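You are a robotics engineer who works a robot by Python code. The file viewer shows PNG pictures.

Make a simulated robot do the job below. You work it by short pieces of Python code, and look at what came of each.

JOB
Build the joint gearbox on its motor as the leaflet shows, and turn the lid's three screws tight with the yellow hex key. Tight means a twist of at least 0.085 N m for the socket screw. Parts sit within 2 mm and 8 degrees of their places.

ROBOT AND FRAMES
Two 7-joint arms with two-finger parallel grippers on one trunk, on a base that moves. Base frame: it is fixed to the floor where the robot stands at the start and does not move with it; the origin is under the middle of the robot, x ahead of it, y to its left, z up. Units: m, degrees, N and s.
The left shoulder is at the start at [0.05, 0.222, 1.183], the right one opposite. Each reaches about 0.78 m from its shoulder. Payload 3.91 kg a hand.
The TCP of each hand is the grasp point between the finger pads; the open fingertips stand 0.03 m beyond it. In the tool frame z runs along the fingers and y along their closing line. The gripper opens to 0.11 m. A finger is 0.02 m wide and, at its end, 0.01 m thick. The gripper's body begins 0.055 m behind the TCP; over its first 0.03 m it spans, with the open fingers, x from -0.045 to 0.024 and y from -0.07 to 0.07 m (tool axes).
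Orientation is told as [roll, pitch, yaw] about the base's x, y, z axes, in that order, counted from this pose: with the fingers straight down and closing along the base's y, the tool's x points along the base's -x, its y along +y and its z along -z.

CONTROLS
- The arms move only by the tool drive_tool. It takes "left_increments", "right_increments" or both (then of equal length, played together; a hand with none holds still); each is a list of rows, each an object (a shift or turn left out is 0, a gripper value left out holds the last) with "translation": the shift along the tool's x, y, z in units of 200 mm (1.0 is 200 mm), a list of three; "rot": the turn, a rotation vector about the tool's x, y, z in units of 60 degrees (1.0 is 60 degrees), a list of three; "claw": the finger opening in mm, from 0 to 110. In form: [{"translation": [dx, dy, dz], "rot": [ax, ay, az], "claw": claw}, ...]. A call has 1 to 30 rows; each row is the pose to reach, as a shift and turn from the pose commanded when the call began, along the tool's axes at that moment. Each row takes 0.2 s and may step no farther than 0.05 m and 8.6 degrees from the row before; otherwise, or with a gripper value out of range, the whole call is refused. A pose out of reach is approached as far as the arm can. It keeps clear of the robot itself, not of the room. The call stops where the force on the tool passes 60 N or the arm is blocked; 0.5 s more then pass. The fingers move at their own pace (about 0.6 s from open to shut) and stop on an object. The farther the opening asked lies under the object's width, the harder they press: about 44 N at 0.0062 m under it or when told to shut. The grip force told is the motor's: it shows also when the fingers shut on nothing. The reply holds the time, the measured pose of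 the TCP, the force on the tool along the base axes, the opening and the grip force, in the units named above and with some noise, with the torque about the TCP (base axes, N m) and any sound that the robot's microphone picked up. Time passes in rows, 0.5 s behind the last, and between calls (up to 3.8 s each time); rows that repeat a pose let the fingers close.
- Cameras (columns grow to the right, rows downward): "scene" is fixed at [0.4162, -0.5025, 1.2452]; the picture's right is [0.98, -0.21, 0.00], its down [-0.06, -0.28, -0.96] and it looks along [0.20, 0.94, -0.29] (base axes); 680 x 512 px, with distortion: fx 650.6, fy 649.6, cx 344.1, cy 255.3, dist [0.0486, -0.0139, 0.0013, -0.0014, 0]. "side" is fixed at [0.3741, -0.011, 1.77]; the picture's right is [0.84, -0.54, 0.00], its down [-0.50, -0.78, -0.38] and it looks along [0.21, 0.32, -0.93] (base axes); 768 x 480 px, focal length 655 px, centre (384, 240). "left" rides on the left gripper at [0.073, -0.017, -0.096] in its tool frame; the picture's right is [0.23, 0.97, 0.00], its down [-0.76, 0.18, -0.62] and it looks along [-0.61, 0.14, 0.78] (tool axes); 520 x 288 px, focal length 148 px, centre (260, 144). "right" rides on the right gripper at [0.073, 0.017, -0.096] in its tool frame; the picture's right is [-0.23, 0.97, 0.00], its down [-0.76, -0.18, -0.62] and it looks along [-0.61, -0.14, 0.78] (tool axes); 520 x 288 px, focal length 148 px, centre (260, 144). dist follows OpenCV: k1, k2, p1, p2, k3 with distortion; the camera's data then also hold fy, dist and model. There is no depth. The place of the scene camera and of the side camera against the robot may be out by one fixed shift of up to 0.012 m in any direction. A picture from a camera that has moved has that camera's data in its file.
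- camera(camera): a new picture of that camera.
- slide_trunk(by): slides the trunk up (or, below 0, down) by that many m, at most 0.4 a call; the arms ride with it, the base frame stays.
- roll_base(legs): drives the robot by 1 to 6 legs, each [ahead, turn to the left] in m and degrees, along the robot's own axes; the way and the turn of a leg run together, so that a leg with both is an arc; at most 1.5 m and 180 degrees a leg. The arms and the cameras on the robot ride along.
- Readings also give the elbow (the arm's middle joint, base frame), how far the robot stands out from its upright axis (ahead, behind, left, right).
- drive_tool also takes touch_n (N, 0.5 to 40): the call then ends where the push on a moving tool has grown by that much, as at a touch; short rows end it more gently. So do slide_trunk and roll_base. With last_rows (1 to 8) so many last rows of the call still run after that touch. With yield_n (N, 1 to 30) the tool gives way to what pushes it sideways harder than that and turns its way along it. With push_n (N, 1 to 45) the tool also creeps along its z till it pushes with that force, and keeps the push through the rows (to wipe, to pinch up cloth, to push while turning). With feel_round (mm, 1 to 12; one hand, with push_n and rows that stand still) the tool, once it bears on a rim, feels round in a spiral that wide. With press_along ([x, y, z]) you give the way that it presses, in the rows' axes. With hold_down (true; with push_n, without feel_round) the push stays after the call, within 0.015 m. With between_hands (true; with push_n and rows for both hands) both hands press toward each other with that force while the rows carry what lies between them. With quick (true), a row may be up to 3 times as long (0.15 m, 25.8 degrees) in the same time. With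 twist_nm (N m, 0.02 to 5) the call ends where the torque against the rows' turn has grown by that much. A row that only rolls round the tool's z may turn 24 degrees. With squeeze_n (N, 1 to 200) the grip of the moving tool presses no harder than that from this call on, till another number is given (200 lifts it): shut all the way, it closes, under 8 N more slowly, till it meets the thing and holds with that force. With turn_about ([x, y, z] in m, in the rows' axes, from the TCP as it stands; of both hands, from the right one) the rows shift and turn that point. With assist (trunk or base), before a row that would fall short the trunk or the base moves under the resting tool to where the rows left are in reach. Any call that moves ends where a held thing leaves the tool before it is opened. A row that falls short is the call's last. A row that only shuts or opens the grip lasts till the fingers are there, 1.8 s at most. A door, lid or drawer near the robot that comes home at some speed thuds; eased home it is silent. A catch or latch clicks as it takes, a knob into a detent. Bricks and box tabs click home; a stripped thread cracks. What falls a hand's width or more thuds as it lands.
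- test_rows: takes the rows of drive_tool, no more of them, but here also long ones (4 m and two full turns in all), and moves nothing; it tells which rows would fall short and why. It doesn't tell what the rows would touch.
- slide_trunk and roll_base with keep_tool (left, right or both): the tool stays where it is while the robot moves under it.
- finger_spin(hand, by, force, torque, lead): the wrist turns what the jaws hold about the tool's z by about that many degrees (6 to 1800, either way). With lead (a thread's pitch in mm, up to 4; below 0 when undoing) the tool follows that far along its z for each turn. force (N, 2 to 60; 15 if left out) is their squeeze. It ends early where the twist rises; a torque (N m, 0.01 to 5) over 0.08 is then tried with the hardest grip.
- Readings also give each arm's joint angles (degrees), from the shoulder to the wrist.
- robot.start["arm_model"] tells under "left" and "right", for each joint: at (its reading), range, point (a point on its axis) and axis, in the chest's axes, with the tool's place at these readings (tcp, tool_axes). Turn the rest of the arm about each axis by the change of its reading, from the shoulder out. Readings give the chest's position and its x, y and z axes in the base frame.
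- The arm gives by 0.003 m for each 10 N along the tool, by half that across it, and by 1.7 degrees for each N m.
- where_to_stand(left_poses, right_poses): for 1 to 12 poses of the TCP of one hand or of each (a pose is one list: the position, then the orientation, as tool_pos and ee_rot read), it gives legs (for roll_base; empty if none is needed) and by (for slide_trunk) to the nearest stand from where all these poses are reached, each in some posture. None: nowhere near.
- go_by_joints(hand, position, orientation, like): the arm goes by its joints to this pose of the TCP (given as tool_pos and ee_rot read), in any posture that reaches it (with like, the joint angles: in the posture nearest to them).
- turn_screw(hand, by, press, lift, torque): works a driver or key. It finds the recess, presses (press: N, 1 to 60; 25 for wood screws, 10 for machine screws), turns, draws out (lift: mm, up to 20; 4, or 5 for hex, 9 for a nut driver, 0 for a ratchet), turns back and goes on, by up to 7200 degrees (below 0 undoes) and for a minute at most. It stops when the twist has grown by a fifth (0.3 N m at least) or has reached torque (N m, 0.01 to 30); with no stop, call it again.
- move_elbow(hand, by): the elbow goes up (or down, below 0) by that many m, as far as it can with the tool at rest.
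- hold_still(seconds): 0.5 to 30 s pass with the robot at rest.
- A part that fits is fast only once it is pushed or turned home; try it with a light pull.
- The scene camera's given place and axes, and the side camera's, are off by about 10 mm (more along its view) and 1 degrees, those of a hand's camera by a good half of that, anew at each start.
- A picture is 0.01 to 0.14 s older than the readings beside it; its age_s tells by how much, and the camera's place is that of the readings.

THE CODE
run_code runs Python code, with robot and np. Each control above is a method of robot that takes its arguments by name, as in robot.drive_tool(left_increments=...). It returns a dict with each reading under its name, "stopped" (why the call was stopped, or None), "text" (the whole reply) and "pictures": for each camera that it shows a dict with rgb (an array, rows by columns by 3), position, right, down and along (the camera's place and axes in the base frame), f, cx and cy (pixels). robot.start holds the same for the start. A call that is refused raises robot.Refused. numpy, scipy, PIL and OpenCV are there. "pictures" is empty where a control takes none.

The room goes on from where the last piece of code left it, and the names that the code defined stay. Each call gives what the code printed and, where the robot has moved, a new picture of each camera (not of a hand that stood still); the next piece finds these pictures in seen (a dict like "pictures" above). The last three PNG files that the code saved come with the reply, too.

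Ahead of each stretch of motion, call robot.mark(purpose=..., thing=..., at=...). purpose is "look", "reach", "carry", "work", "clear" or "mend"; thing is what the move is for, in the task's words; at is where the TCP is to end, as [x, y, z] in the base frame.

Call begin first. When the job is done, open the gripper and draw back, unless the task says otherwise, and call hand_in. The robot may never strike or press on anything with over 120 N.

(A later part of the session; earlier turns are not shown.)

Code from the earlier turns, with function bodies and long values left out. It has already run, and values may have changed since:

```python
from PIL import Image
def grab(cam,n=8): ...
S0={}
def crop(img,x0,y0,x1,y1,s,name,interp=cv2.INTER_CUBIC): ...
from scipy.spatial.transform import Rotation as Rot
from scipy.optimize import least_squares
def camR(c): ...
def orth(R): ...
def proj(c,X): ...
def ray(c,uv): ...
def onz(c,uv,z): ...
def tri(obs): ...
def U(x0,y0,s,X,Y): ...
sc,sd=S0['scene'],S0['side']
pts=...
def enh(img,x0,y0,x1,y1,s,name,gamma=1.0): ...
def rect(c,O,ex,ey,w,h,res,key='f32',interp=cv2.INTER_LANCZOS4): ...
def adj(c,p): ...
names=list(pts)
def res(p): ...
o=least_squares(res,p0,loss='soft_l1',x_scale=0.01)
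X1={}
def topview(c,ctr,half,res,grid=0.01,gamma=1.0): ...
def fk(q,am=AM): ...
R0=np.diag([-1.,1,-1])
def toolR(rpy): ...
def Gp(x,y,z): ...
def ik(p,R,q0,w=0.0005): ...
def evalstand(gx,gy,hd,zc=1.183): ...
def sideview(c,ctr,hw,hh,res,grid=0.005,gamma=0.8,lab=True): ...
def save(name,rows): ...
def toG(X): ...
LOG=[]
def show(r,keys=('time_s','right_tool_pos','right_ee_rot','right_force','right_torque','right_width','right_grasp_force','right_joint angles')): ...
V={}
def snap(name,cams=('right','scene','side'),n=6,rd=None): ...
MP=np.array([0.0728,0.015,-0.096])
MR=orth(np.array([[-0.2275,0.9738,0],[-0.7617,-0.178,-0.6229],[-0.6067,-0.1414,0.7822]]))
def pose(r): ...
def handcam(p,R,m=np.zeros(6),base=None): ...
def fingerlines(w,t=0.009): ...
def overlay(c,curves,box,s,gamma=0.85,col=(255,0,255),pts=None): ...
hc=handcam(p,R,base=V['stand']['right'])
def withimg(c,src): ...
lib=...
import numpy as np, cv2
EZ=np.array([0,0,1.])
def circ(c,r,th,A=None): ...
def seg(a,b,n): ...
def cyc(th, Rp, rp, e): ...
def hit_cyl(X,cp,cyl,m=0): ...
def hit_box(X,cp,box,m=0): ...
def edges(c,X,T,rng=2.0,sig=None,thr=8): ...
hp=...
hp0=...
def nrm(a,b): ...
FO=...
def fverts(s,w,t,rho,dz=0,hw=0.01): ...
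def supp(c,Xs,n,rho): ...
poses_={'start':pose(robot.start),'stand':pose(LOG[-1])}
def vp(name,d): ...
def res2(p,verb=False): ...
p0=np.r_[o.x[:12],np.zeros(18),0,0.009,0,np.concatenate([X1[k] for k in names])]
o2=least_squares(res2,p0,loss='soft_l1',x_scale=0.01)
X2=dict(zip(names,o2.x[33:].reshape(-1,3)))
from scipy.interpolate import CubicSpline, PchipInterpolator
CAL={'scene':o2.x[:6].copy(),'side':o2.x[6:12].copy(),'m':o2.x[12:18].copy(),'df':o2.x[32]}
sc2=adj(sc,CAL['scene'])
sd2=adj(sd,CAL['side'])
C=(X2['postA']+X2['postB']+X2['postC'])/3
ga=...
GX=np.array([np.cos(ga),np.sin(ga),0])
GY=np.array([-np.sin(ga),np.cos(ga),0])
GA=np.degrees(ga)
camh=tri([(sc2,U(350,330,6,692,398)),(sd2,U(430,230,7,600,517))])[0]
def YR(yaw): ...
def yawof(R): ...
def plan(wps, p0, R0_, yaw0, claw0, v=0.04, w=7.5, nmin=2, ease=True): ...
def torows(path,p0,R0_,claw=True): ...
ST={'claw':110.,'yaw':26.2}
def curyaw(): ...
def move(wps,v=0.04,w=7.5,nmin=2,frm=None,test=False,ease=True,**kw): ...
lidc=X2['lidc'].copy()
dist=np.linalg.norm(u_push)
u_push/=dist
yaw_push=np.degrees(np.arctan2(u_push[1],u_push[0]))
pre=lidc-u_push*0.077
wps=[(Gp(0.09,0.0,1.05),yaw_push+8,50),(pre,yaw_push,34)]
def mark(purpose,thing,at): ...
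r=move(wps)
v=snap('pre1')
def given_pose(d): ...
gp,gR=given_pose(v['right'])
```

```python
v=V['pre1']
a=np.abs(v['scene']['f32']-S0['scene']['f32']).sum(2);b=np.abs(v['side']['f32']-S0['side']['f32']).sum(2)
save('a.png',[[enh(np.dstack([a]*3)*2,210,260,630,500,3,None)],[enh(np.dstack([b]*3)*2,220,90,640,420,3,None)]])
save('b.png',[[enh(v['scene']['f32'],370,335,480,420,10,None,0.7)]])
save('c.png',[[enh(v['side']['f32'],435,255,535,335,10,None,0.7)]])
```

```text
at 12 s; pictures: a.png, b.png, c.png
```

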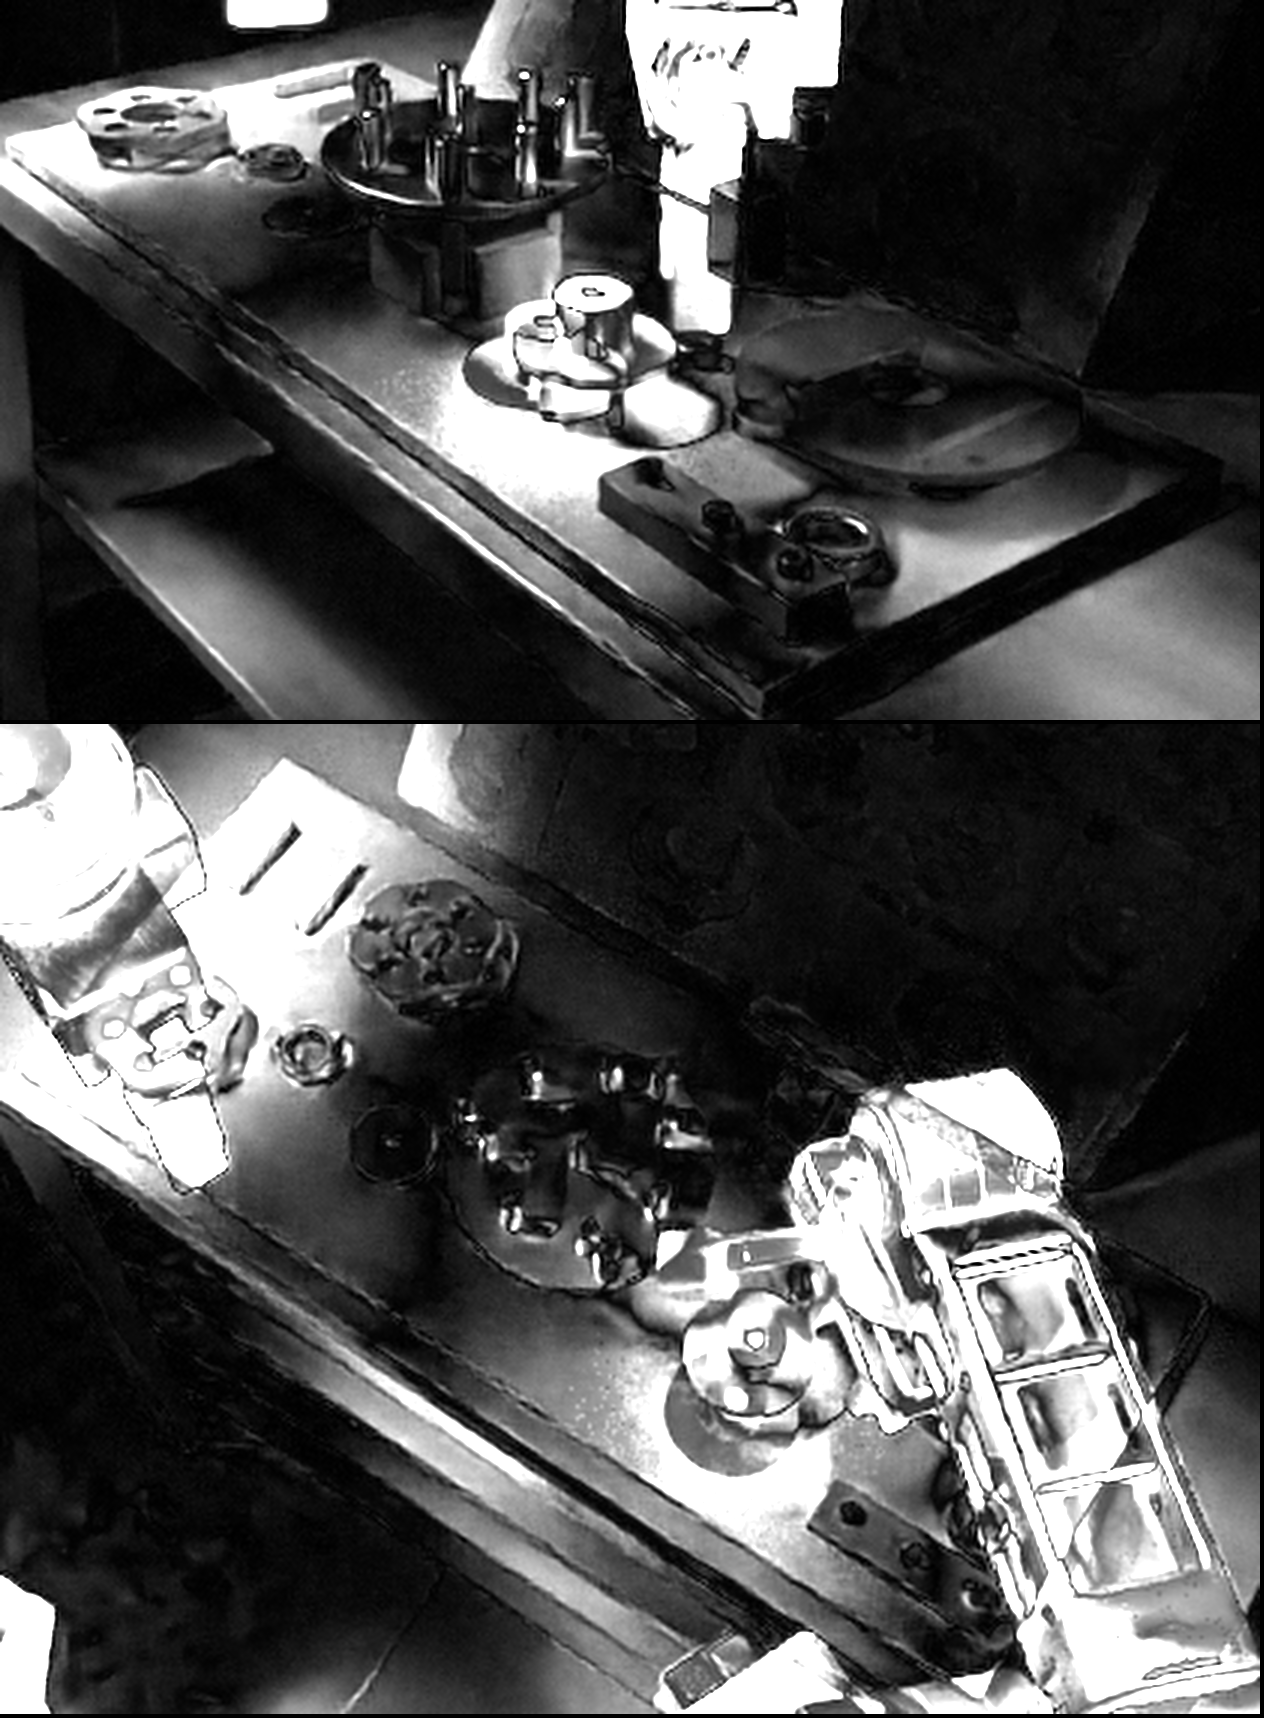

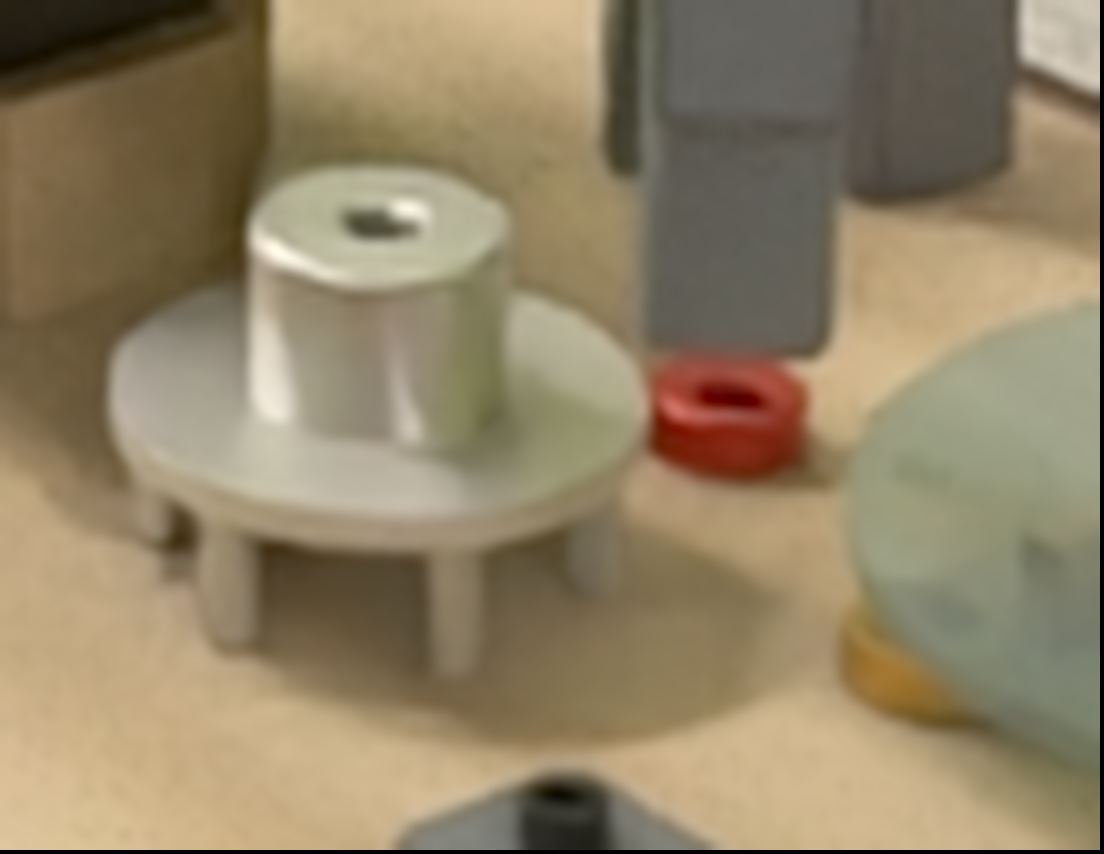

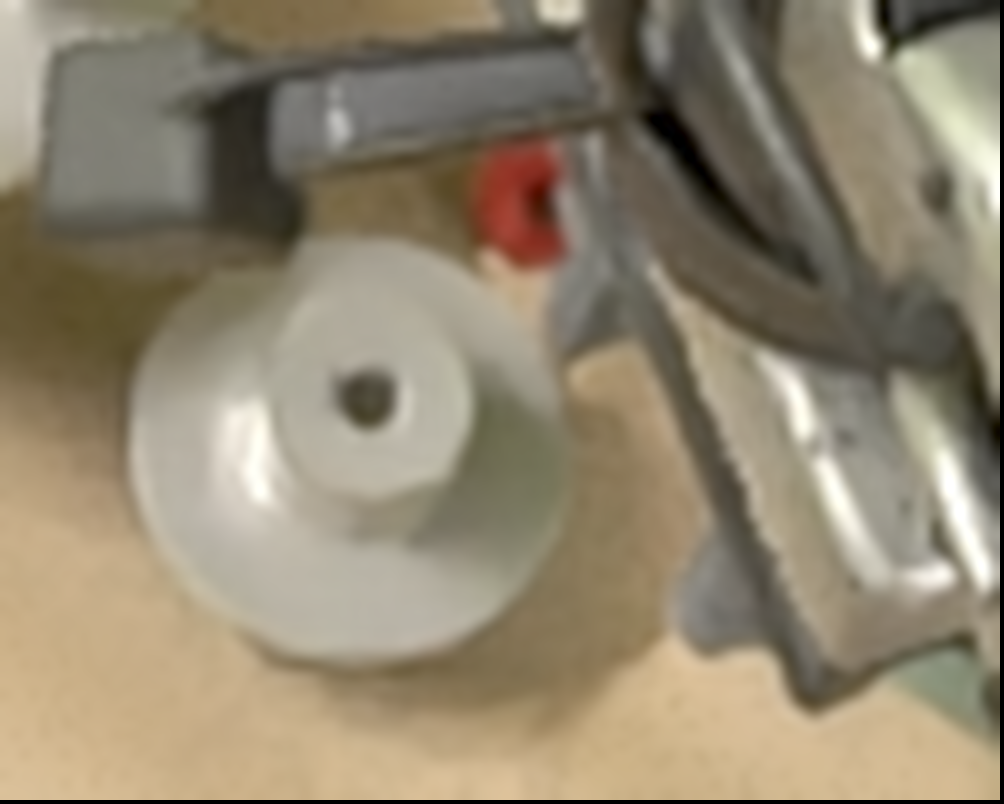

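```python
lib2=r'''
import copy
def A_(*a): return np.array(a,float)
def vpose(PR,vn):
    p,R=VP[vn];d=PR['v_'+vn];return p+d[:3],Rot.from_rotvec(d[3:6]).as_matrix()@R
def getcam(PR,vn,cn,img=False):
    if cn=='right':
        c=handcam(*vpose(PR,vn),PR['m']);c['f']=147.9*(1+PR['df'][0])
    else: c=adj(S0[cn],PR[cn])
    if img: c['f32']=V[vn][cn]['f32'];c['rgb']=V[vn][cn]['rgb']
    return c
def addview(vn):
    r=V[vn]['r'];p,R=pose(r)
    if 'right' in V[vn]:
        gp,gR=given_pose(V[vn]['right']);V[vn]['gp']=gp;R=gR;p=(p+gp)/2
    VP[vn]=(p,R);PR['v_'+vn]=np.zeros(6);PRI['v_'+vn]=(np.zeros(6),A_(.001,.001,.001,.0015,.0015,.0015))
def f_circ(cf,n=40,th=None):
    # cf(PR)->(centre,radius[,axes])
    th=np.linspace(0,2*np.pi,n,endpoint=False) if th is None else th
    def f(PR):
        a=cf(PR);return circ(a[0],a[1],th,a[2] if len(a)>2 else None)
    return f
def f_sil(cf,cp,n=4,lo=.15,hi=.85):
    # cf(PR)->(xy,r,z0,z1)
    xy,r,z0,z1=cf(PR);d=cp[:2]-xy[:2];a=np.arctan2(d[1],d[0]);b=np.arccos(r/np.linalg.norm(d));th=np.repeat([a+b,a-b],n);s=np.tile(np.linspace(lo,hi,n),2)
    def f(PR):
        xy,r,z0,z1=cf(PR);return np.c_[xy[0]+r*np.cos(th),xy[1]+r*np.sin(th),z0+s*(z1-z0)],np.tile(EZ,(2*n,1))
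    return f
def polar(PR,r,a): m=PR['motor'];return m[:2]+r*np.array([np.cos(m[2]+a),np.sin(m[2]+a)])
POSTA=np.radians([77.143,197.143,317.143]);PINA=np.arange(7)*2*np.pi/7
def post(i): return lambda PR:(polar(PR,PR['post'][0],POSTA[i]),PR['post'][1],PR['plate'][0],PR['post'][2])
def pin(i): return lambda PR:(polar(PR,PR['pin'][0],PINA[i]),PR['pin'][1],PR['plate'][0],PR['pin'][2])
def shaft(PR): return PR['motor'][:2],PR['shaft'][0],PR['plate'][0],PR['shaft'][1]
def cyl5(a): return (a[0][0],a[0][1],a[1],a[2],a[3])
def motor_occ(PR):
    O={'post%d'%i:cyl5(post(i)(PR)) for i in range(3)};O.update({'pin%d'%i:cyl5(pin(i)(PR)) for i in range(7)});O['shaft']=cyl5(shaft(PR))
    O['plate']=(PR['motor'][0],PR['motor'][1],PR['plate'][1],PR['plate'][0]-0.006,PR['plate'][0]);return O
def hand_occ(PR,vn):
    p,R=vpose(PR,vn);w=V[vn]['r']['right_width']/2+0.0005;B={}
    for s in(-1,1):
        B['f%d'%s]=(p,R,[-.0102,min(s*w,s*(w+.010)),0],[.0102,max(s*w,s*(w+.010)),.03]);B['F%d'%s]=(p,R,[-.011,min(s*w,s*(w+.016)),-.06],[.011,max(s*w,s*(w+.016)),.002])
    B['body']=(p,R,[-.03,-.075,-.14],[.026,.075,-.052]);return B
def visible(X,cp,occ,skip=(),m=0.0012):
    ok=np.ones(len(X),bool)
    for k,o in occ.items():
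        if k in skip: continue
        ok&=~(hit_cyl(X,cp,o,m) if len(o)==5 else hit_box(X,cp,o,m))
    return ok
def backclear(X,cp,occ,skip=(),m=0.0012):
    return visible(X,X+(X-cp)/np.linalg.norm(X-cp,axis=1)[:,None]*0.05,occ,skip,m) if False else np.ones(len(X),bool)
def measure(vn,cn,name,f,occ,skip=(),rng=1.5,sigma=0.3,thr=12,mask=None,m=0.0012):
    c=getcam(PR,vn,cn,True);X,T=f(PR)
    ok=((X-c['position'])@c['along']>0.02)&visible(X,c['position'],occ,skip,m)
    if mask is not None: ok&=mask(X,c)
    OBS.pop((vn,cn,name),None)
    if not ok.any(): return
    uv,n,o,g=edges(c,X,T,rng,thr=thr);ok&=o
    if ok.any(): OBS[(vn,cn,name)]=dict(f=f,i=np.where(ok)[0],uv=uv[ok],n=n[ok],s=sigma*np.sqrt(1+(25/g[ok])**2))
def ptobs(vn,cn,name,f,uv,sigma=0.3):
    OBS[(vn,cn,name)]=dict(f=lambda PR:(np.atleast_2d(f(PR)),None),i=np.array([0,0]),uv=np.array([uv,uv]),n=np.eye(2),s=np.full(2,sigma))
def resid(PR,key,cc=None):
    o=OBS[key];ck=key[:2] if key[1]=='right' else key[1]
    if cc is None: c=getcam(PR,*key[:2])
    else:
        if ck not in cc: cc[ck]=getcam(PR,*key[:2])
        c=cc[ck]
    if 'g' in o: return o['g'](PR,c)
    return ((proj(c,o['f'](PR)[0][o['i']])-o['uv'])*o['n']).sum(1)
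def solve(free,keys=None,it=6,cau=1.5,verb=True):
    keys=list(OBS) if keys is None else [k for k in OBS if keys(k)]
    free=[k for k in free if k in PR];sz=[len(PR[k]) for k in free];ix=np.r_[0,np.cumsum(sz)]
    class Tr(dict):
        def __getitem__(s,k): s.used.add(k);return dict.__getitem__(s,k)
    dep={}
    for key in keys:
        t=Tr(PR);t.used=set();resid(t,key);dep[key]=t.used
    keys=[k for k in keys if dep[k]&set(free)]
    for n_ in range(it):
        cc={};r0={k:resid(PR,k,cc)/OBS[k]['s'] for k in keys};off=dict(zip(keys,np.r_[0,np.cumsum([len(r0[k]) for k in keys])]));r=np.concatenate([r0[k] for k in keys]);J=np.zeros((len(r),ix[-1]))
        for a,k in enumerate(free):
            for j in range(sz[a]):
                PR[k][j]+=1e-6;cc={}
                for key in keys:
                    if k in dep[key]: J[off[key]:off[key]+len(r0[key]),ix[a]+j]=(resid(PR,key,cc)/OBS[key]['s']-r0[key])/1e-6
                PR[k][j]-=1e-6
        x=np.concatenate([PR[k] for k in free]);x0=np.concatenate([PRI[k][0] if k in PRI else PR[k] for k in free]);sg=np.concatenate([PRI[k][1]*np.ones(len(PR[k])) if k in PRI else np.full(len(PR[k]),0.05) for k in free])
        dx=np.zeros(len(x))
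        for inner in range(8):
            w=1/(1+((r+J@dx)/cau)**2) if (n_ or inner) else 1/(1+(r/6)**2)
            H=J.T@(J*w[:,None])+np.diag(1/sg**2);dx=-np.linalg.solve(H,J.T@(w*r)+(x-x0)/sg**2)
        for a,k in enumerate(free): PR[k]+=dx[ix[a]:ix[a+1]]
        if abs(dx).max()<2e-5: break
    sd_=np.sqrt(np.diag(np.linalg.inv(H)))
    if verb:
        print('n',len(r),'mad',np.median(abs(r)).round(2))
        for a,k in enumerate(free): print('  ',k,PR[k].round(5),'+-',(sd_[ix[a]:ix[a+1]]*1e3).round(2))
def showfit(vn,cn,box,s,gamma=0.8,sel=None):
    c=getcam(PR,vn,cn,True);cu=[];pp=[]
    for k,o in OBS.items():
        if k[:2]==(vn,cn) and 'f' in o and (sel is None or sel(k[2])): pp.append(o['uv']);cu.append(o['f'](PR)[0][o['i']])
    im=overlay(c,[],box,s,gamma,pts=np.vstack(pp) if pp else None);x0,y0=max(int(round(box[0])),0),max(int(round(box[1])),0)
    if cu:
        for q in (proj(c,np.vstack(cu))-[x0,y0]+.5)*s-.5: cv2.circle(im,tuple(np.round(q).astype(int).tolist()),2,(255,0,255),-1)
    return im
def farside(cf):
    def m(X,c):
        ctr=cf(PR)[0];d=(c['position']-X)[:,:2];return ((X-ctr)[:,:2]*d).sum(1)<0.1*np.linalg.norm((X-ctr)[:,:2],axis=1)*np.linalg.norm(d,axis=1)
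    return m
def meas_motor(vn,cn,occ,rng=1.5,pins=True,zlo=0.15):
    cp=getcam(PR,vn,cn)['position'];cf=lambda PR:(np.r_[PR['motor'][:2],PR['plate'][0]],PR['plate'][1])
    measure(vn,cn,'plate',f_circ(cf,72),occ,('plate',),rng,0.35,mask=farside(cf))
    cb=lambda PR:(np.r_[PR['motor'][:2],PR['plate'][0]-PR['plate'][2]],PR['plate'][1]);fs=farside(cf)
    if cn=='scene': measure(vn,cn,'plateb',f_circ(cb,72),occ,('plate',),rng,0.35,mask=lambda X,c:~fs(X,c))
    for i in range(3):
        measure(vn,cn,'post%ds'%i,f_sil(post(i),cp),occ,('post%d'%i,'plate'),rng,0.3)
        ct=lambda PR,i=i:(np.r_[post(i)(PR)[0],PR['post'][2]],PR['post'][1]-0.0003)
        measure(vn,cn,'post%dt'%i,f_circ(ct,14),occ,('post%d'%i,),rng,0.3,mask=farside(ct))
        ch=lambda PR,i=i:(np.r_[post(i)(PR)[0],PR['post'][2]],PR['post'][3])
        if cn!='scene': measure(vn,cn,'post%dh'%i,f_circ(ch,10),occ,('post%d'%i,),1.2,0.4)
    if pins:
        for i in range(7): measure(vn,cn,'pin%ds'%i,f_sil(pin(i),cp,3,max(zlo,.3),.8),occ,('pin%d'%i,'plate'),rng,0.5)
def meas_disc(vn,cn,name,cf,occ,n=40,rng=1.5,far=True,sigma=0.3,skip=None,thr=12):
    measure(vn,cn,name,f_circ(cf,n),occ,skip or (name,),rng,sigma,thr,mask=farside(cf) if far else None)
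def fingerobs(vn,cn,name,s,uv,n):
    n=np.array(n,float);n/=np.linalg.norm(n);w=V[vn]['r']['right_width']
    def g(PR,c):
        p,R=vpose(PR,vn);F=PR['fing'];return np.array([supp(c,p+fverts(s,w+F[0],F[1],0.0012,0,F[2])@R.T,n,0.0012)[0]-n@uv])
    OBS[(vn,cn,name)]=dict(g=g,s=np.array([0.25]))
'''
open('lib2.py','w').write(lib2);exec(lib2)
V['start']={'scene':S0['scene'],'side':S0['side'],'right':S0['right'],'r':robot.start}
VP={};OBS={}
PR={'scene':CAL['scene'].copy(),'side':CAL['side'].copy(),'m':CAL['m'].copy(),'df':A_(CAL['df']),'fing':A_(0.002,0.009,0.01),
'motor':A_(C[0],C[1],ga),'plate':A_(0.9255,0.0625,0.006),'post':A_(0.0547,0.0058,0.9504,0.0025),'pin':A_(0.0422,0.0044,0.949),'shaft':A_(0.0035,0.9525),
'washer':A_(*X2['washer'],0.0215),'lid0':A_(*X2['lidc']),'lidd':A_(0.0625,0.0155),'hub0':A_(*X2['hubtop'][:2]),'hubd':A_(0.886,0.0307,0.9072,0.0146,0.0045)}
PRI={'scene':(np.zeros(6),A_(.01,.01,.01,.012,.012,.012)),'side':(np.zeros(6),A_(.01,.01,.01,.012,.012,.012)),'m':(np.zeros(6),A_(.005,.005,.005,.008,.008,.008)),'df':(A_(0),0.005),'fing':(A_(0,0.0095,0.01),A_(.002,.001,.0004))}
for k in V: addview(k)
hub1=tri([(sc2,U(370,335,10,381,220)),(sd2,U(435,255,10,369,398))]);print(hub1,toG(hub1[0]));PR['hub1']=hub1[0][:2].copy()
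for k in ['scr1','scr2','scr3','brg1','brg2','red','boardNR','boardNL','boardFL','boardFR','lTR','lBR']:
    PR[k]=X2[k].copy();s_=1.0 if k[0]=='l' or k.startswith('board') else 0.3;f=lambda PR,k=k:PR[k]
    ptobs('start','scene',k,f,pts[k][0],s_);ptobs('start','side',k,f,pts[k][1],s_)
    if k in hp: ptobs('stand','right',k,f,hp[k],s_)
    if k in hp0: ptobs('start','right',k,f,hp0[k],s_)
for k,uv in {'scr1':(195,508),'scr2':(88,668),'red':(1008,497)}.items(): ptobs('pre1','right',k,lambda PR,k=k:PR[k],U(180,40,8,*uv))
for j,(vn,cn,s,uv,n) in enumerate(FO): fingerobs(vn,cn,'fg%d'%j,s,uv,n)
for j,(cn,s,uv,n) in enumerate([('scene',-1,U(370,335,10,643,320),[-1,0]),('scene',-1,U(370,335,10,837,300),[1,0.03]),('scene',1,U(370,335,10,607,140),[-1,0]),('right',-1,U(180,40,8,503,705),[0.93,-0.37]),('right',-1,U(180,40,8,445,647),[-0.12,-1]),('right',1,U(180,40,8,825,567),[-0.2,-1]),('right',1,U(180,40,8,795,660),[-1,0.09])]): fingerobs('pre1',cn,'fg%d'%j,s,uv,n)
def meas_all(vn,cn,hub,rng):
    occ=motor_occ(PR);occ.update(hand_occ(PR,vn));h=PR[hub];d=PR['hubd']
    occ['boss']=(h[0],h[1],d[3],d[0],d[2]);occ['flange']=(h[0],h[1],d[1],d[0]-.005,d[0])
    meas_motor(vn,cn,occ,rng)
    meas_disc(vn,cn,'washer',lambda PR:(PR['washer'][:3],PR['washer'][3]),occ,far=False,rng=rng)
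    meas_disc(vn,cn,'flange',lambda PR:(np.r_[PR[hub],PR['hubd'][0]],PR['hubd'][1]),occ,rng=rng)
    meas_disc(vn,cn,'hubhole',lambda PR:(np.r_[PR[hub],PR['hubd'][2]],PR['hubd'][4]),occ,12,rng=rng,far=False,skip=('boss',),sigma=0.4)
    if cn=='scene': meas_disc(vn,cn,'boss',lambda PR:(np.r_[PR[hub],PR['hubd'][2]],PR['hubd'][3]),occ,24,rng=rng)
    if not(vn=='pre1' and cn=='side'):
        meas_disc(vn,cn,'lid',lambda PR:(PR['lid0'],PR['lidd'][0]),occ,72,rng=rng)
        meas_disc(vn,cn,'lidh',lambda PR:(PR['lid0'],PR['lidd'][1]),occ,24,rng=rng,far=False,sigma=0.6)
CALF=['scene','side','m','df','fing']
for rng in (2.2,1.5,1.0):
    for vn,cn,hub in [('start','scene','hub0'),('start','side','hub0'),('start','right','hub0'),('stand','right','hub0'),('pre1','right','hub1'),('pre1','scene','hub1'),('pre1','side','hub1')]: meas_all(vn,cn,hub,rng)
    solve(list(PR),verb=rng==1.0)
for k in V: print(k,'fit-reading',(vpose(PR,k)[0]-pose(V[k]['r'])[0])*1e3,'fit-given',(vpose(PR,k)[0]-V[k]['gp'])*1e3)
save('a.png',showfit('pre1','right',(180,0,520,190),4));save('b.png',[[showfit('start','scene',(295,275,420,345),10)],[showfit('start','side',(330,190,470,285),8)]])
```

```text
(array([0.6152, 0.1562, 0.9078]), [array([ 0.1, -0. ]), array([-0.,  0.])]) [ 0.1117 -0.0213  0.9078]
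n 1513 mad 0.46
   scene [-0.0034  0.0037 -0.01    0.0025  0.0085  0.0115] +- [1.3  1.81 1.09 1.09 0.85 1.67]
   side [-0.0031 -0.0044 -0.0019  0.0097  0.0025  0.0074] +- [1.26 1.47 1.99 1.42 1.21 1.79]
   m [-0.0016  0.0005  0.0038 -0.0019  0.0033 -0.0046] +- [0.32 0.26 0.49 1.22 1.46 1.61]
   df [0.0001] +- [1.86]
   fing [0.0023 0.0094 0.0099] +- [0.31 0.33 0.1 ]
   motor [ 0.5915  0.2678 -1.1675] +- [0.64 0.67 1.87]
   plate [0.9242 0.0626 0.006 ] +- [0.72 0.17 0.2 ]
   post [0.0549 0.0063 0.9484 0.0029] +- [0.15 0.04 0.68 0.07]
   pin [0.0428 0.0047 0.6372] +- [ 0.26  0.2  49.79]
   shaft [0.0035 0.9525] +- [50. 50.]
   washer [0.5341 0.3465 0.8648 0.0213] +- [0.7  0.79 0.81 0.07]
   lid0 [0.7216 0.1071 0.8803] +- [0.75 0.7  0.78]
   lidd [0.0631 0.0153] +- [0.18 0.16]
   hub0 [0.5916 0.1378] +- [0.61 0.62]
   hubd [0.8849 0.031  0.9054 0.0148 0.0044] +- [0.76 0.1  0.72 0.14 0.07]
   v_stand [ 0.0003  0.0003 -0.0002  0.0008  0.0015  0.0005] +- [0.7  0.81 0.65 1.18 1.14 1.01]
   v_pre1 [-0.0003 -0.0005  0.0006 -0.0001  0.0003  0.0013] +- [0.63 0.64 0.69 1.34 1.39 1.09]
   v_start [ 0.0001  0.0002 -0.0003 -0.0019 -0.0012 -0.0018] +- [0.72 0.77 0.66 1.14 1.24 1.04]
   hub1 [0.6158 0.1567] +- [0.63 0.63]
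   scr1 [0.6105 0.0717 0.8804] +- [0.66 0.71 0.9 ]
   scr2 [0.6237 0.0406 0.8809] +- [0.68 0.74 0.83]
   scr3 [0.6371 0.0093 0.8814] +- [0.71 0.78 0.83]
   brg1 [0.5236 0.4122 0.8703] +- [0.81 1.04 1.01]
   brg2 [0.6632 0.0353 0.8699] +- [0.73 0.77 0.85]
   red [0.6658 0.1746 0.8695] +- [0.73 0.72 0.89]
   boardNR [ 0.6151 -0.0251  0.8605] +- [0.99 1.15 1.27]
   boardNL [0.3956 0.4855 0.8613] +- [1.42 2.72 2.44]
   boardFL [0.605  0.5769 0.8602] +- [1.75 3.03 2.72]
   boardFR [0.8246 0.0631 0.8622] +- [1.51 1.4  1.59]
   lTR [0.9513 0.2019 1.1144] +- [1.95 1.68 1.48]
   lBR [0.8123 0.1415 0.8559] +- [1.71 1.84 1.99]
stand fit-reading [ 0.3638  0.3536 -0.6295] fit-given [0.2059 0.2981 0.309 ]
pre1 fit-reading [0.4386 0.2918 0.9701] fit-given [-0.992  -1.2502  0.1545]
start fit-reading [-0.0123  0.1489  0.1989] fit-given [ 0.1243  0.1721 -0.7614]
at 12 s; pictures: a.png, b.png
```

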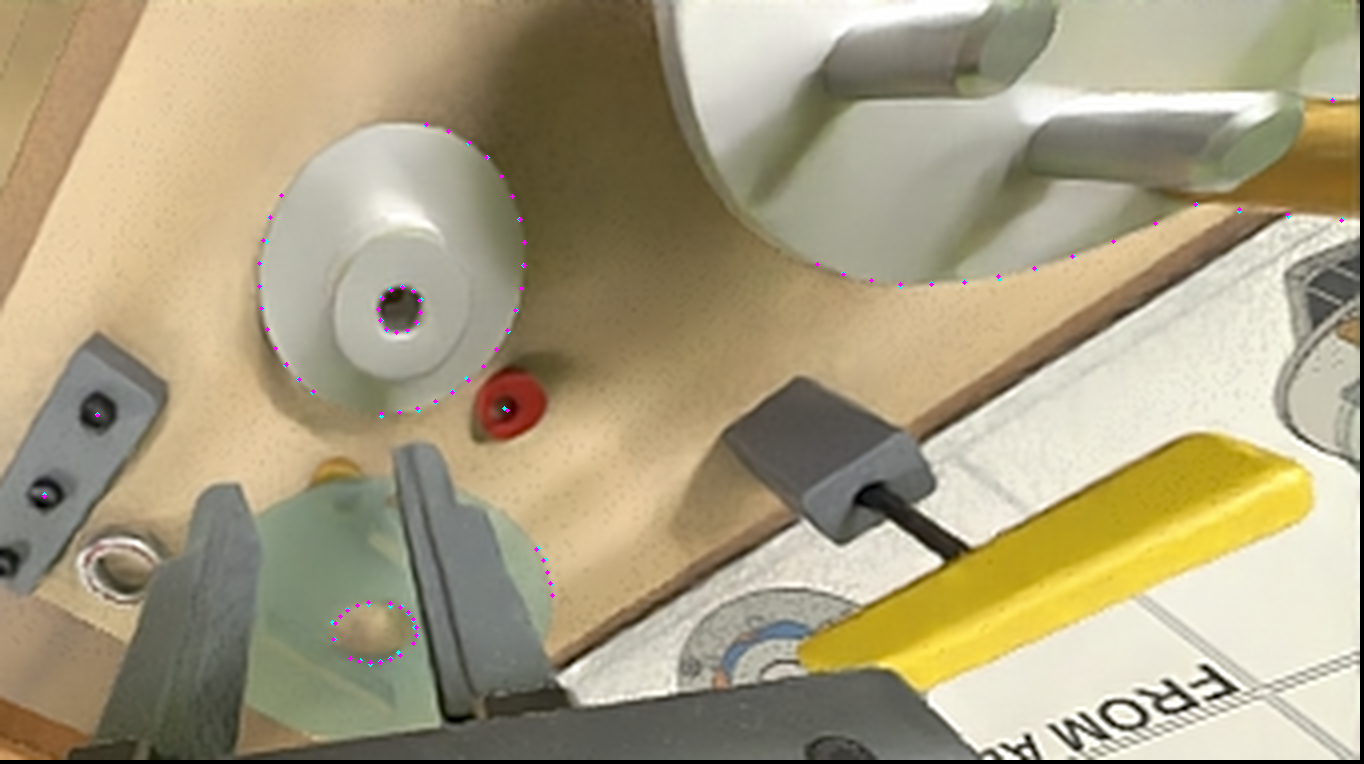

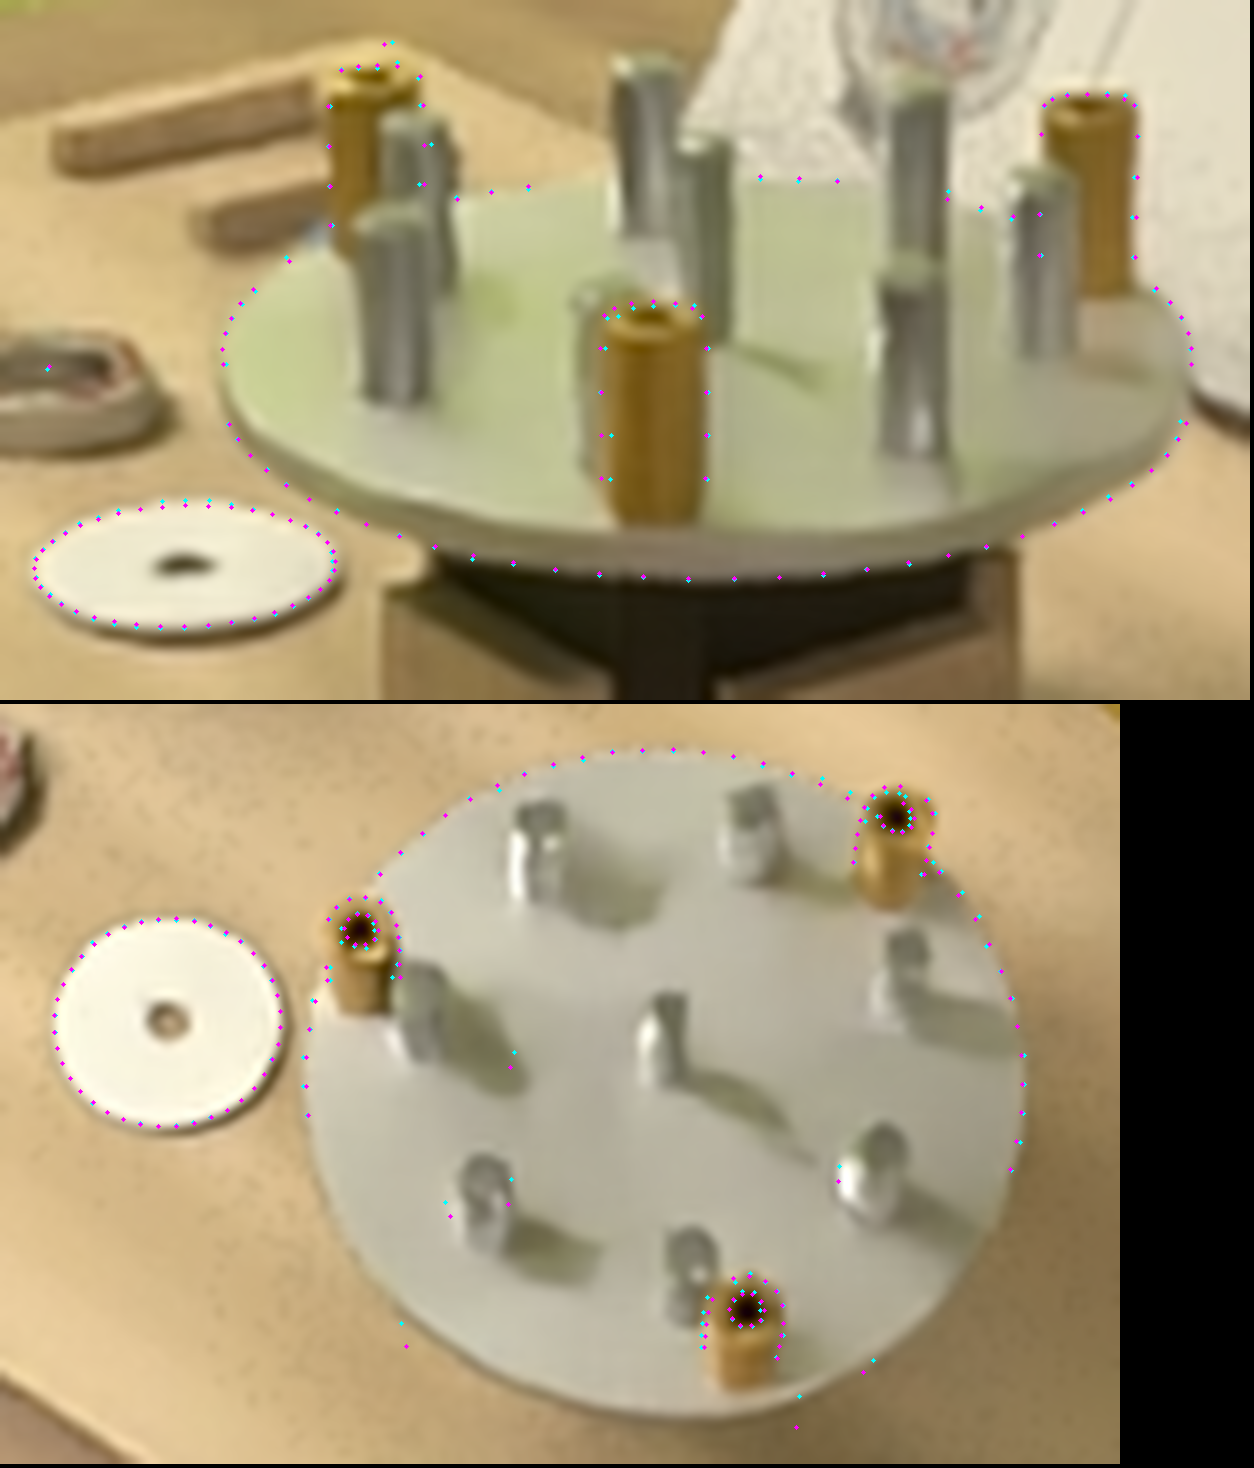

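```python
PR['pin'][:]=[0.0426,0.0046,0.947];PRI['pin']=(PR['pin'].copy(),A_(.001,.001,.002));PRI['shaft']=(A_(0.0035,0.9505),A_(.001,.002));PR['shaft'][:]=PRI['shaft'][0]
for k in [k for k in OBS if k[2].startswith('pin')]: del OBS[k]
def refresh():
    global sc2,sd2,C,GX,GY,GA
    sc2=getcam(PR,None,'scene');sd2=getcam(PR,None,'side');C=np.r_[PR['motor'][:2],PR['post'][2]];ga=PR['motor'][2];GA=np.degrees(ga)
    GX=np.array([np.cos(ga),np.sin(ga),0]);GY=np.array([-np.sin(ga),np.cos(ga),0])
for vn,cn,hub in [('start','scene','hub0'),('start','side','hub0'),('start','right','hub0'),('stand','right','hub0'),('pre1','right','hub1'),('pre1','scene','hub1'),('pre1','side','hub1')]: meas_all(vn,cn,hub,1.2)
solve(list(PR),verb=False);refresh();print(PR['pin'],PR['motor'],PR['post'],PR['lid0'],PR['lidd'],PR['red'],PR['m'])
camh,e=tri([(sc2,U(350,330,6,692,398)),(sd2,U(430,230,7,600,517)),(getcam(PR,'pre1','right'),U(180,40,8,690,682))]);print(camh,e)
lidc=PR['lid0'].copy();u_push=(lidc-camh)*[1,1,0];dist=np.linalg.norm(u_push);u_push/=dist;yaw_push=np.degrees(np.arctan2(u_push[1],u_push[0]));print(dist,yaw_push)
def Z(p,z): return np.array([p[0],p[1],z])
TIP=0.03
a=lidc-u_push*0.068
mark('reach','lid',Z(a,0.8735+TIP))
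r=move([(Z(a,0.902+TIP),yaw_push,66),(Z(a,0.8735+TIP),yaw_push,66)],v=0.010,frm=vpose(PR,'pre1'))
b=lidc-u_push*(dist-0.003)
mark('work','lid',Z(b,0.8735+TIP))
r=move([(Z(b,0.8735+TIP),yaw_push,31)],v=0.005,frm=(Z(a,0.8735+TIP),YR(yaw_push)))
print(Z(b,0.8735+TIP))
v=snap('push');addview('push');print(V['push']['gp'])
Image.fromarray(enh(v['right']['f32'],215,85,315,185,10,None,0.85)).save('a.png')
```

```text
[0.0427 0.0048 0.9471] [ 0.5915  0.2677 -1.1667] [0.0549 0.0063 0.9483 0.0029] [0.7216 0.1069 0.8804] [0.0631 0.0152] [0.6658 0.1744 0.8696] [-0.0017  0.0006  0.0037 -0.0013  0.0039 -0.0046]
[0.6716 0.1188 0.8698] [array([-0.3, -0. ]), array([ 0.5, -0.2]), array([-0.1, -0.3])]
0.05135703229099051 -13.370062048539124
None | time_s=14.0 tool_pos=[0.6558, 0.1222, 0.9013] ee_rot=[0.0, 0.1, -13.8] force=[-0.3, -0.3, 0.3] torque=[-0.02, -0.05, 0.01] width=0.066 grasp_force=0.1 joint angles=[80.4, 61.9, -96.0, 101.7, -97.5, 76.9, -99.1]
    ["right joints allow a turn about the tool's z of: [270.0, -70.0]"]
None | time_s=15.1 tool_pos=[0.6735, 0.1172, 0.9026] ee_rot=[0.0, 0.2, -13.3] force=[-0.6, -0.1, 0.4] torque=[-0.01, 0.04, -0.02] width=0.0308 grasp_force=0.1 joint angles=[80.5, 60.9, -95.4, 97.2, -96.3, 77.0, -103.4]
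    ["right joints allow a turn about the tool's z of: [270.0, -70.0]"]
[0.6745 0.1181 0.9035]
[0.6744 0.1186 0.9026]
at 15 s; pictures: scene, right, side, a.png
```

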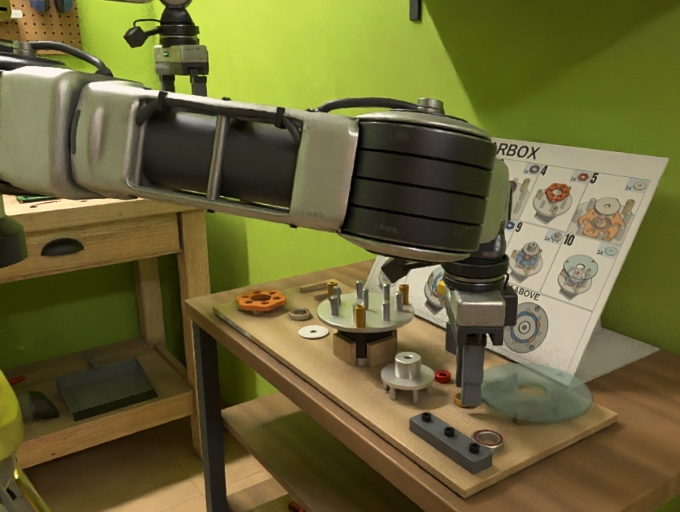

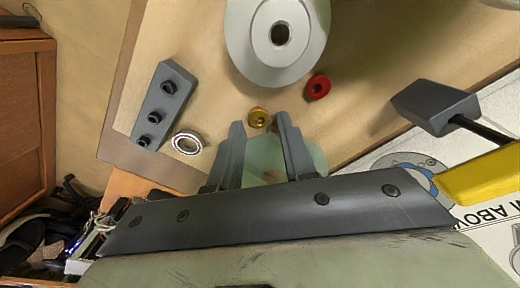

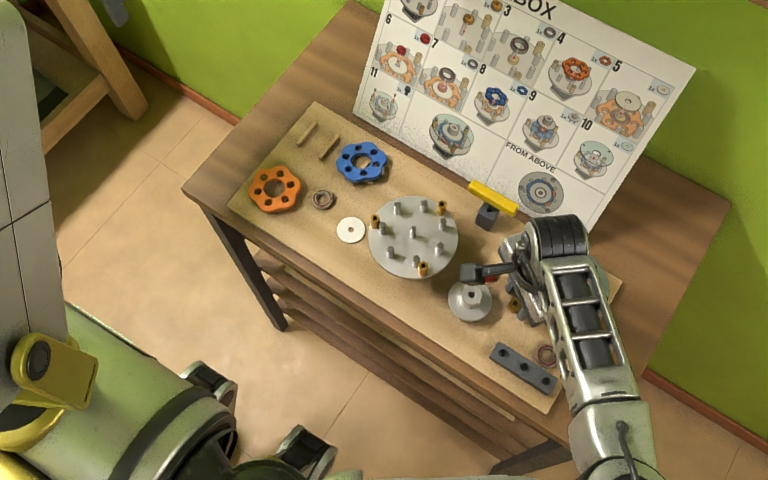

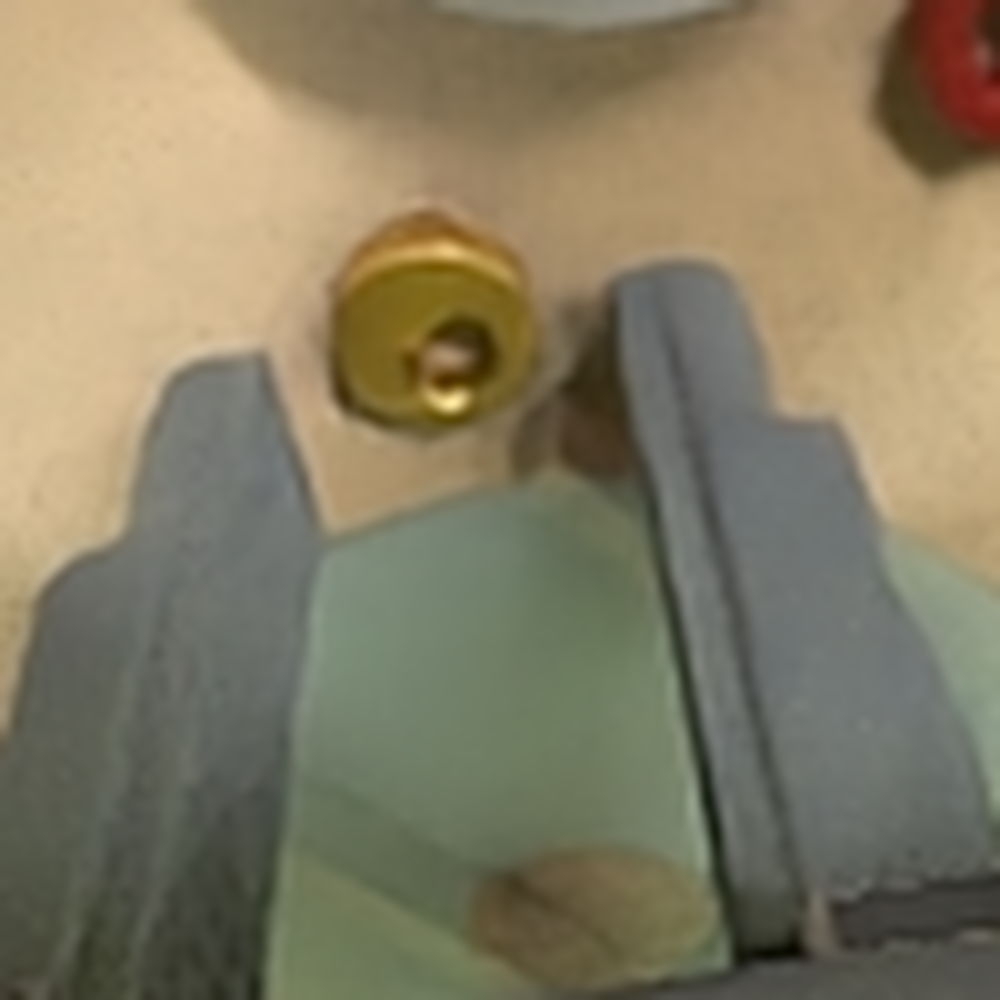

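```python
def meas_hub(vn,cn,occ,hub='hub1',rng=1.5):
    meas_disc(vn,cn,'flange',lambda PR:(np.r_[PR[hub],PR['hubd'][0]],PR['hubd'][1]),occ,rng=rng)
    meas_disc(vn,cn,'hubhole',lambda PR:(np.r_[PR[hub],PR['hubd'][2]],PR['hubd'][4]),occ,12,rng=rng,far=False,skip=('boss',),sigma=0.4)
def occs(vn,hub='hub1'):
    occ=motor_occ(PR);occ.update(hand_occ(PR,vn));d=PR['hubd']
    if hub: h=PR[hub];occ['boss']=(h[0],h[1],d[3],d[0],d[2]);occ['flange']=(h[0],h[1],d[1],d[0]-.005,d[0])
    return occ
# cam model: body centre, hole offset
PR['camd']=A_(0.0100,0.0036,0.8696,0.0084);PRI['camd']=(PR['camd'].copy(),A_(.001,.001,.001,.001))
PR['cam1']=np.r_[onz(getcam(PR,'push','right'),U(215,85,10,435,345),0.8696)[:2],camh[:2]]
PR['cam2']=np.r_[PR['red'][:2]-0.002*GX,PR['red'][:2]]
def meas_cam(vn,cn,k,occ,rng=1.5,hole=True,bot=True):
    cf=lambda PR:(np.r_[PR[k][:2],PR['camd'][2]],PR['camd'][0]-0.0002);fs=farside(cf)
    measure(vn,cn,k+'t',f_circ(cf,28),occ,(),rng,0.3,mask=fs)
    if bot: measure(vn,cn,k+'b',f_circ(lambda PR:(np.r_[PR[k][:2],PR['camd'][2]-PR['camd'][3]],PR['camd'][0]-0.0002),28),occ,(),rng,0.4,mask=lambda X,c:~fs(X,c))
    if hole: measure(vn,cn,k+'h',f_circ(lambda PR:(np.r_[PR[k][2:4],PR['camd'][2]],PR['camd'][1]),14),occ,(),min(rng,1.2),0.4)
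for rng in(2,1.3,1.0):
    occ=occs('push');meas_hub('push','right',occ,rng=rng);meas_cam('push','right','cam1',occ,rng);meas_cam('push','right','cam2',occ,rng)
    meas_cam('pre1','right','cam2',occs('pre1'),rng);meas_cam('start','scene','cam2',{},rng);meas_cam('start','side','cam2',{},rng)
    solve(['v_push','cam1','cam2','camd'],verb=False)
for j,(cn,s,uv,n) in enumerate([('right',-1,U(215,85,10,295,440),[0.95,-0.3]),('right',-1,U(215,85,10,230,357),[-0.15,-1]),('right',1,U(215,85,10,660,262),[-0.2,-1]),('right',1,U(215,85,10,622,360),[-1,0.09])]): fingerobs('push',cn,'fg%d'%j,s,uv,n)
solve(list(PR),verb=False);refresh()
for k in('cam1','cam2'):
    e=PR[k][:2]-PR[k][2:];print(k,PR[k],'ecc',np.linalg.norm(e),'G angle',np.degrees(np.arctan2(e@GY[:2],e@GX[:2])),toG(np.r_[PR[k][:2],0]))
print(PR['camd'],PR['m'],PR['fing'])
for k in V: print(k,'fit-reading',(vpose(PR,k)[0]-pose(V[k]['r'])[0])*1e3,'fit-given',(vpose(PR,k)[0]-V[k]['gp'])*1e3)
hc=getcam(PR,'push','right',True);s0=getcam(PR,'start','side',True)
save('a.png',[[showfit('push','right',(235,65,340,140),12)],[showfit('start','scene',(428,362,458,390),14),showfit('start','side',(475,260,503,288),14),showfit('pre1','right',(293,87,321,115),14)]])
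save('b.png',[[topview(hc,np.r_[PR['cam1'][:2],0.8696],0.03,0.0001,0.005),topview(s0,np.r_[PR['cam1'][:2],0.8768],0.03,0.0001,0.005)],[topview(hc,np.r_[PR['cam2'][:2],0.8696],0.015,0.00005,0.005),topview(getcam(PR,'push','side',True),np.r_[PR['cam1'][:2],0.8696],0.03,0.0001,0.005)]])
```

```text
Traceback (most recent call last):
  File "code22", line 11, in <module>
    PR['cam2']=np.r_[PR['red'][:2]-0.002*GX,PR['red'][:2]]
                     ~~~~~~~~~~~~~^~~~~~~~~
ValueError: operands could not be broadcast together with shapes (2,) (3,)
at 15 s; pictures: none, as the robot has not moved
```

```python
PR['cam2']=np.r_[PR['red'][:2]-0.002*GX[:2],PR['red'][:2]]
def meas_cam(vn,cn,k,occ,rng=1.5,hole=True,bot=True):
    cf=lambda PR:(np.r_[PR[k][:2],PR['camd'][2]],PR['camd'][0]-0.0002);fs=farside(cf)
    measure(vn,cn,k+'t',f_circ(cf,28),occ,(),rng,0.3,mask=fs)
    if bot: measure(vn,cn,k+'b',f_circ(lambda PR:(np.r_[PR[k][:2],PR['camd'][2]-PR['camd'][3]],PR['camd'][0]-0.0002),28),occ,(),rng,0.4,mask=lambda X,c:~fs(X,c))
    if hole: measure(vn,cn,k+'h',f_circ(lambda PR:(np.r_[PR[k][2:4],PR['camd'][2]],PR['camd'][1]),14),occ,(),min(rng,1.2),0.4)
for rng in(2,1.3,1.0):
    occ=occs('push');meas_hub('push','right',occ,rng=rng);meas_cam('push','right','cam1',occ,rng);meas_cam('push','right','cam2',occ,rng)
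    meas_cam('pre1','right','cam2',occs('pre1'),rng);meas_cam('start','scene','cam2',{},rng);meas_cam('start','side','cam2',{},rng)
    solve(['v_push','cam1','cam2','camd'],verb=False)
for j,(cn,s,uv,n) in enumerate([('right',-1,U(215,85,10,295,440),[0.95,-0.3]),('right',-1,U(215,85,10,230,357),[-0.15,-1]),('right',1,U(215,85,10,660,262),[-0.2,-1]),('right',1,U(215,85,10,622,360),[-1,0.09])]): fingerobs('push',cn,'fg%d'%j,s,uv,n)
solve(list(PR),verb=False);refresh()
def ecc(k):
    e=PR[k][:2]-PR[k][2:];print(k,PR[k],'ecc',np.linalg.norm(e),'G angle',np.degrees(np.arctan2(e@GY[:2],e@GX[:2])),toG(np.r_[PR[k][:2],0]))
ecc('cam1');ecc('cam2')
print(PR['camd'],PR['m'],PR['fing'])
def vrep(ks=None):
    for k in ks or V: print(k,'fit-reading',((vpose(PR,k)[0]-pose(V[k]['r'])[0])*1e3).round(2),'fit-given',((vpose(PR,k)[0]-V[k]['gp'])*1e3).round(2),'rot',np.degrees(PR['v_'+k][3:]).round(2))
vrep()
hc=getcam(PR,'push','right',True);s0=getcam(PR,'start','side',True)
save('a.png',[[showfit('push','right',(235,65,340,140),12)],[showfit('start','scene',(428,362,458,390),14),showfit('start','side',(475,260,503,288),14),showfit('pre1','right',(293,87,321,115),14)]])
save('b.png',[[topview(hc,np.r_[PR['cam1'][:2],0.8696],0.03,0.0001,0.005),topview(s0,np.r_[PR['cam1'][:2],0.8768],0.03,0.0001,0.005)],[topview(hc,np.r_[PR['cam2'][:2],0.8696],0.015,0.00005,0.005),topview(getcam(PR,'push','side',True),np.r_[PR['cam1'][:2],0.8696],0.03,0.0001,0.005)]])
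```

```text
cam1 [0.6693 0.1166 0.6712 0.1191] ecc 0.0031942568532601595 G angle -59.49777833222155 [0.1696 0.0122 0.    ]
cam2 [0.6655 0.1758 0.665  0.1739] ecc 0.0019652995086098446 G angle 141.37427249614538 [0.1137 0.032  0.    ]
[0.0097 0.0039 0.8698 0.0076] [-0.0019  0.0007  0.0038 -0.0012  0.0045 -0.0042] [0.0022 0.0094 0.0099]
stand fit-reading [ 0.36  0.45 -0.86] fit-given [0.2  0.39 0.08] rot [0.03 0.07 0.03]
pre1 fit-reading [0.19 0.21 1.08] fit-given [-1.24 -1.34  0.27] rot [-0.02  0.02  0.08]
start fit-reading [-0.03  0.22  0.36] fit-given [ 0.11  0.25 -0.6 ] rot [-0.08 -0.07 -0.11]
push fit-reading [ 0.74  0.62 -0.28] fit-given [-0.2  -0.82 -0.24] rot [0.02 0.01 0.01]
at 15 s; pictures: a.png, b.png
```

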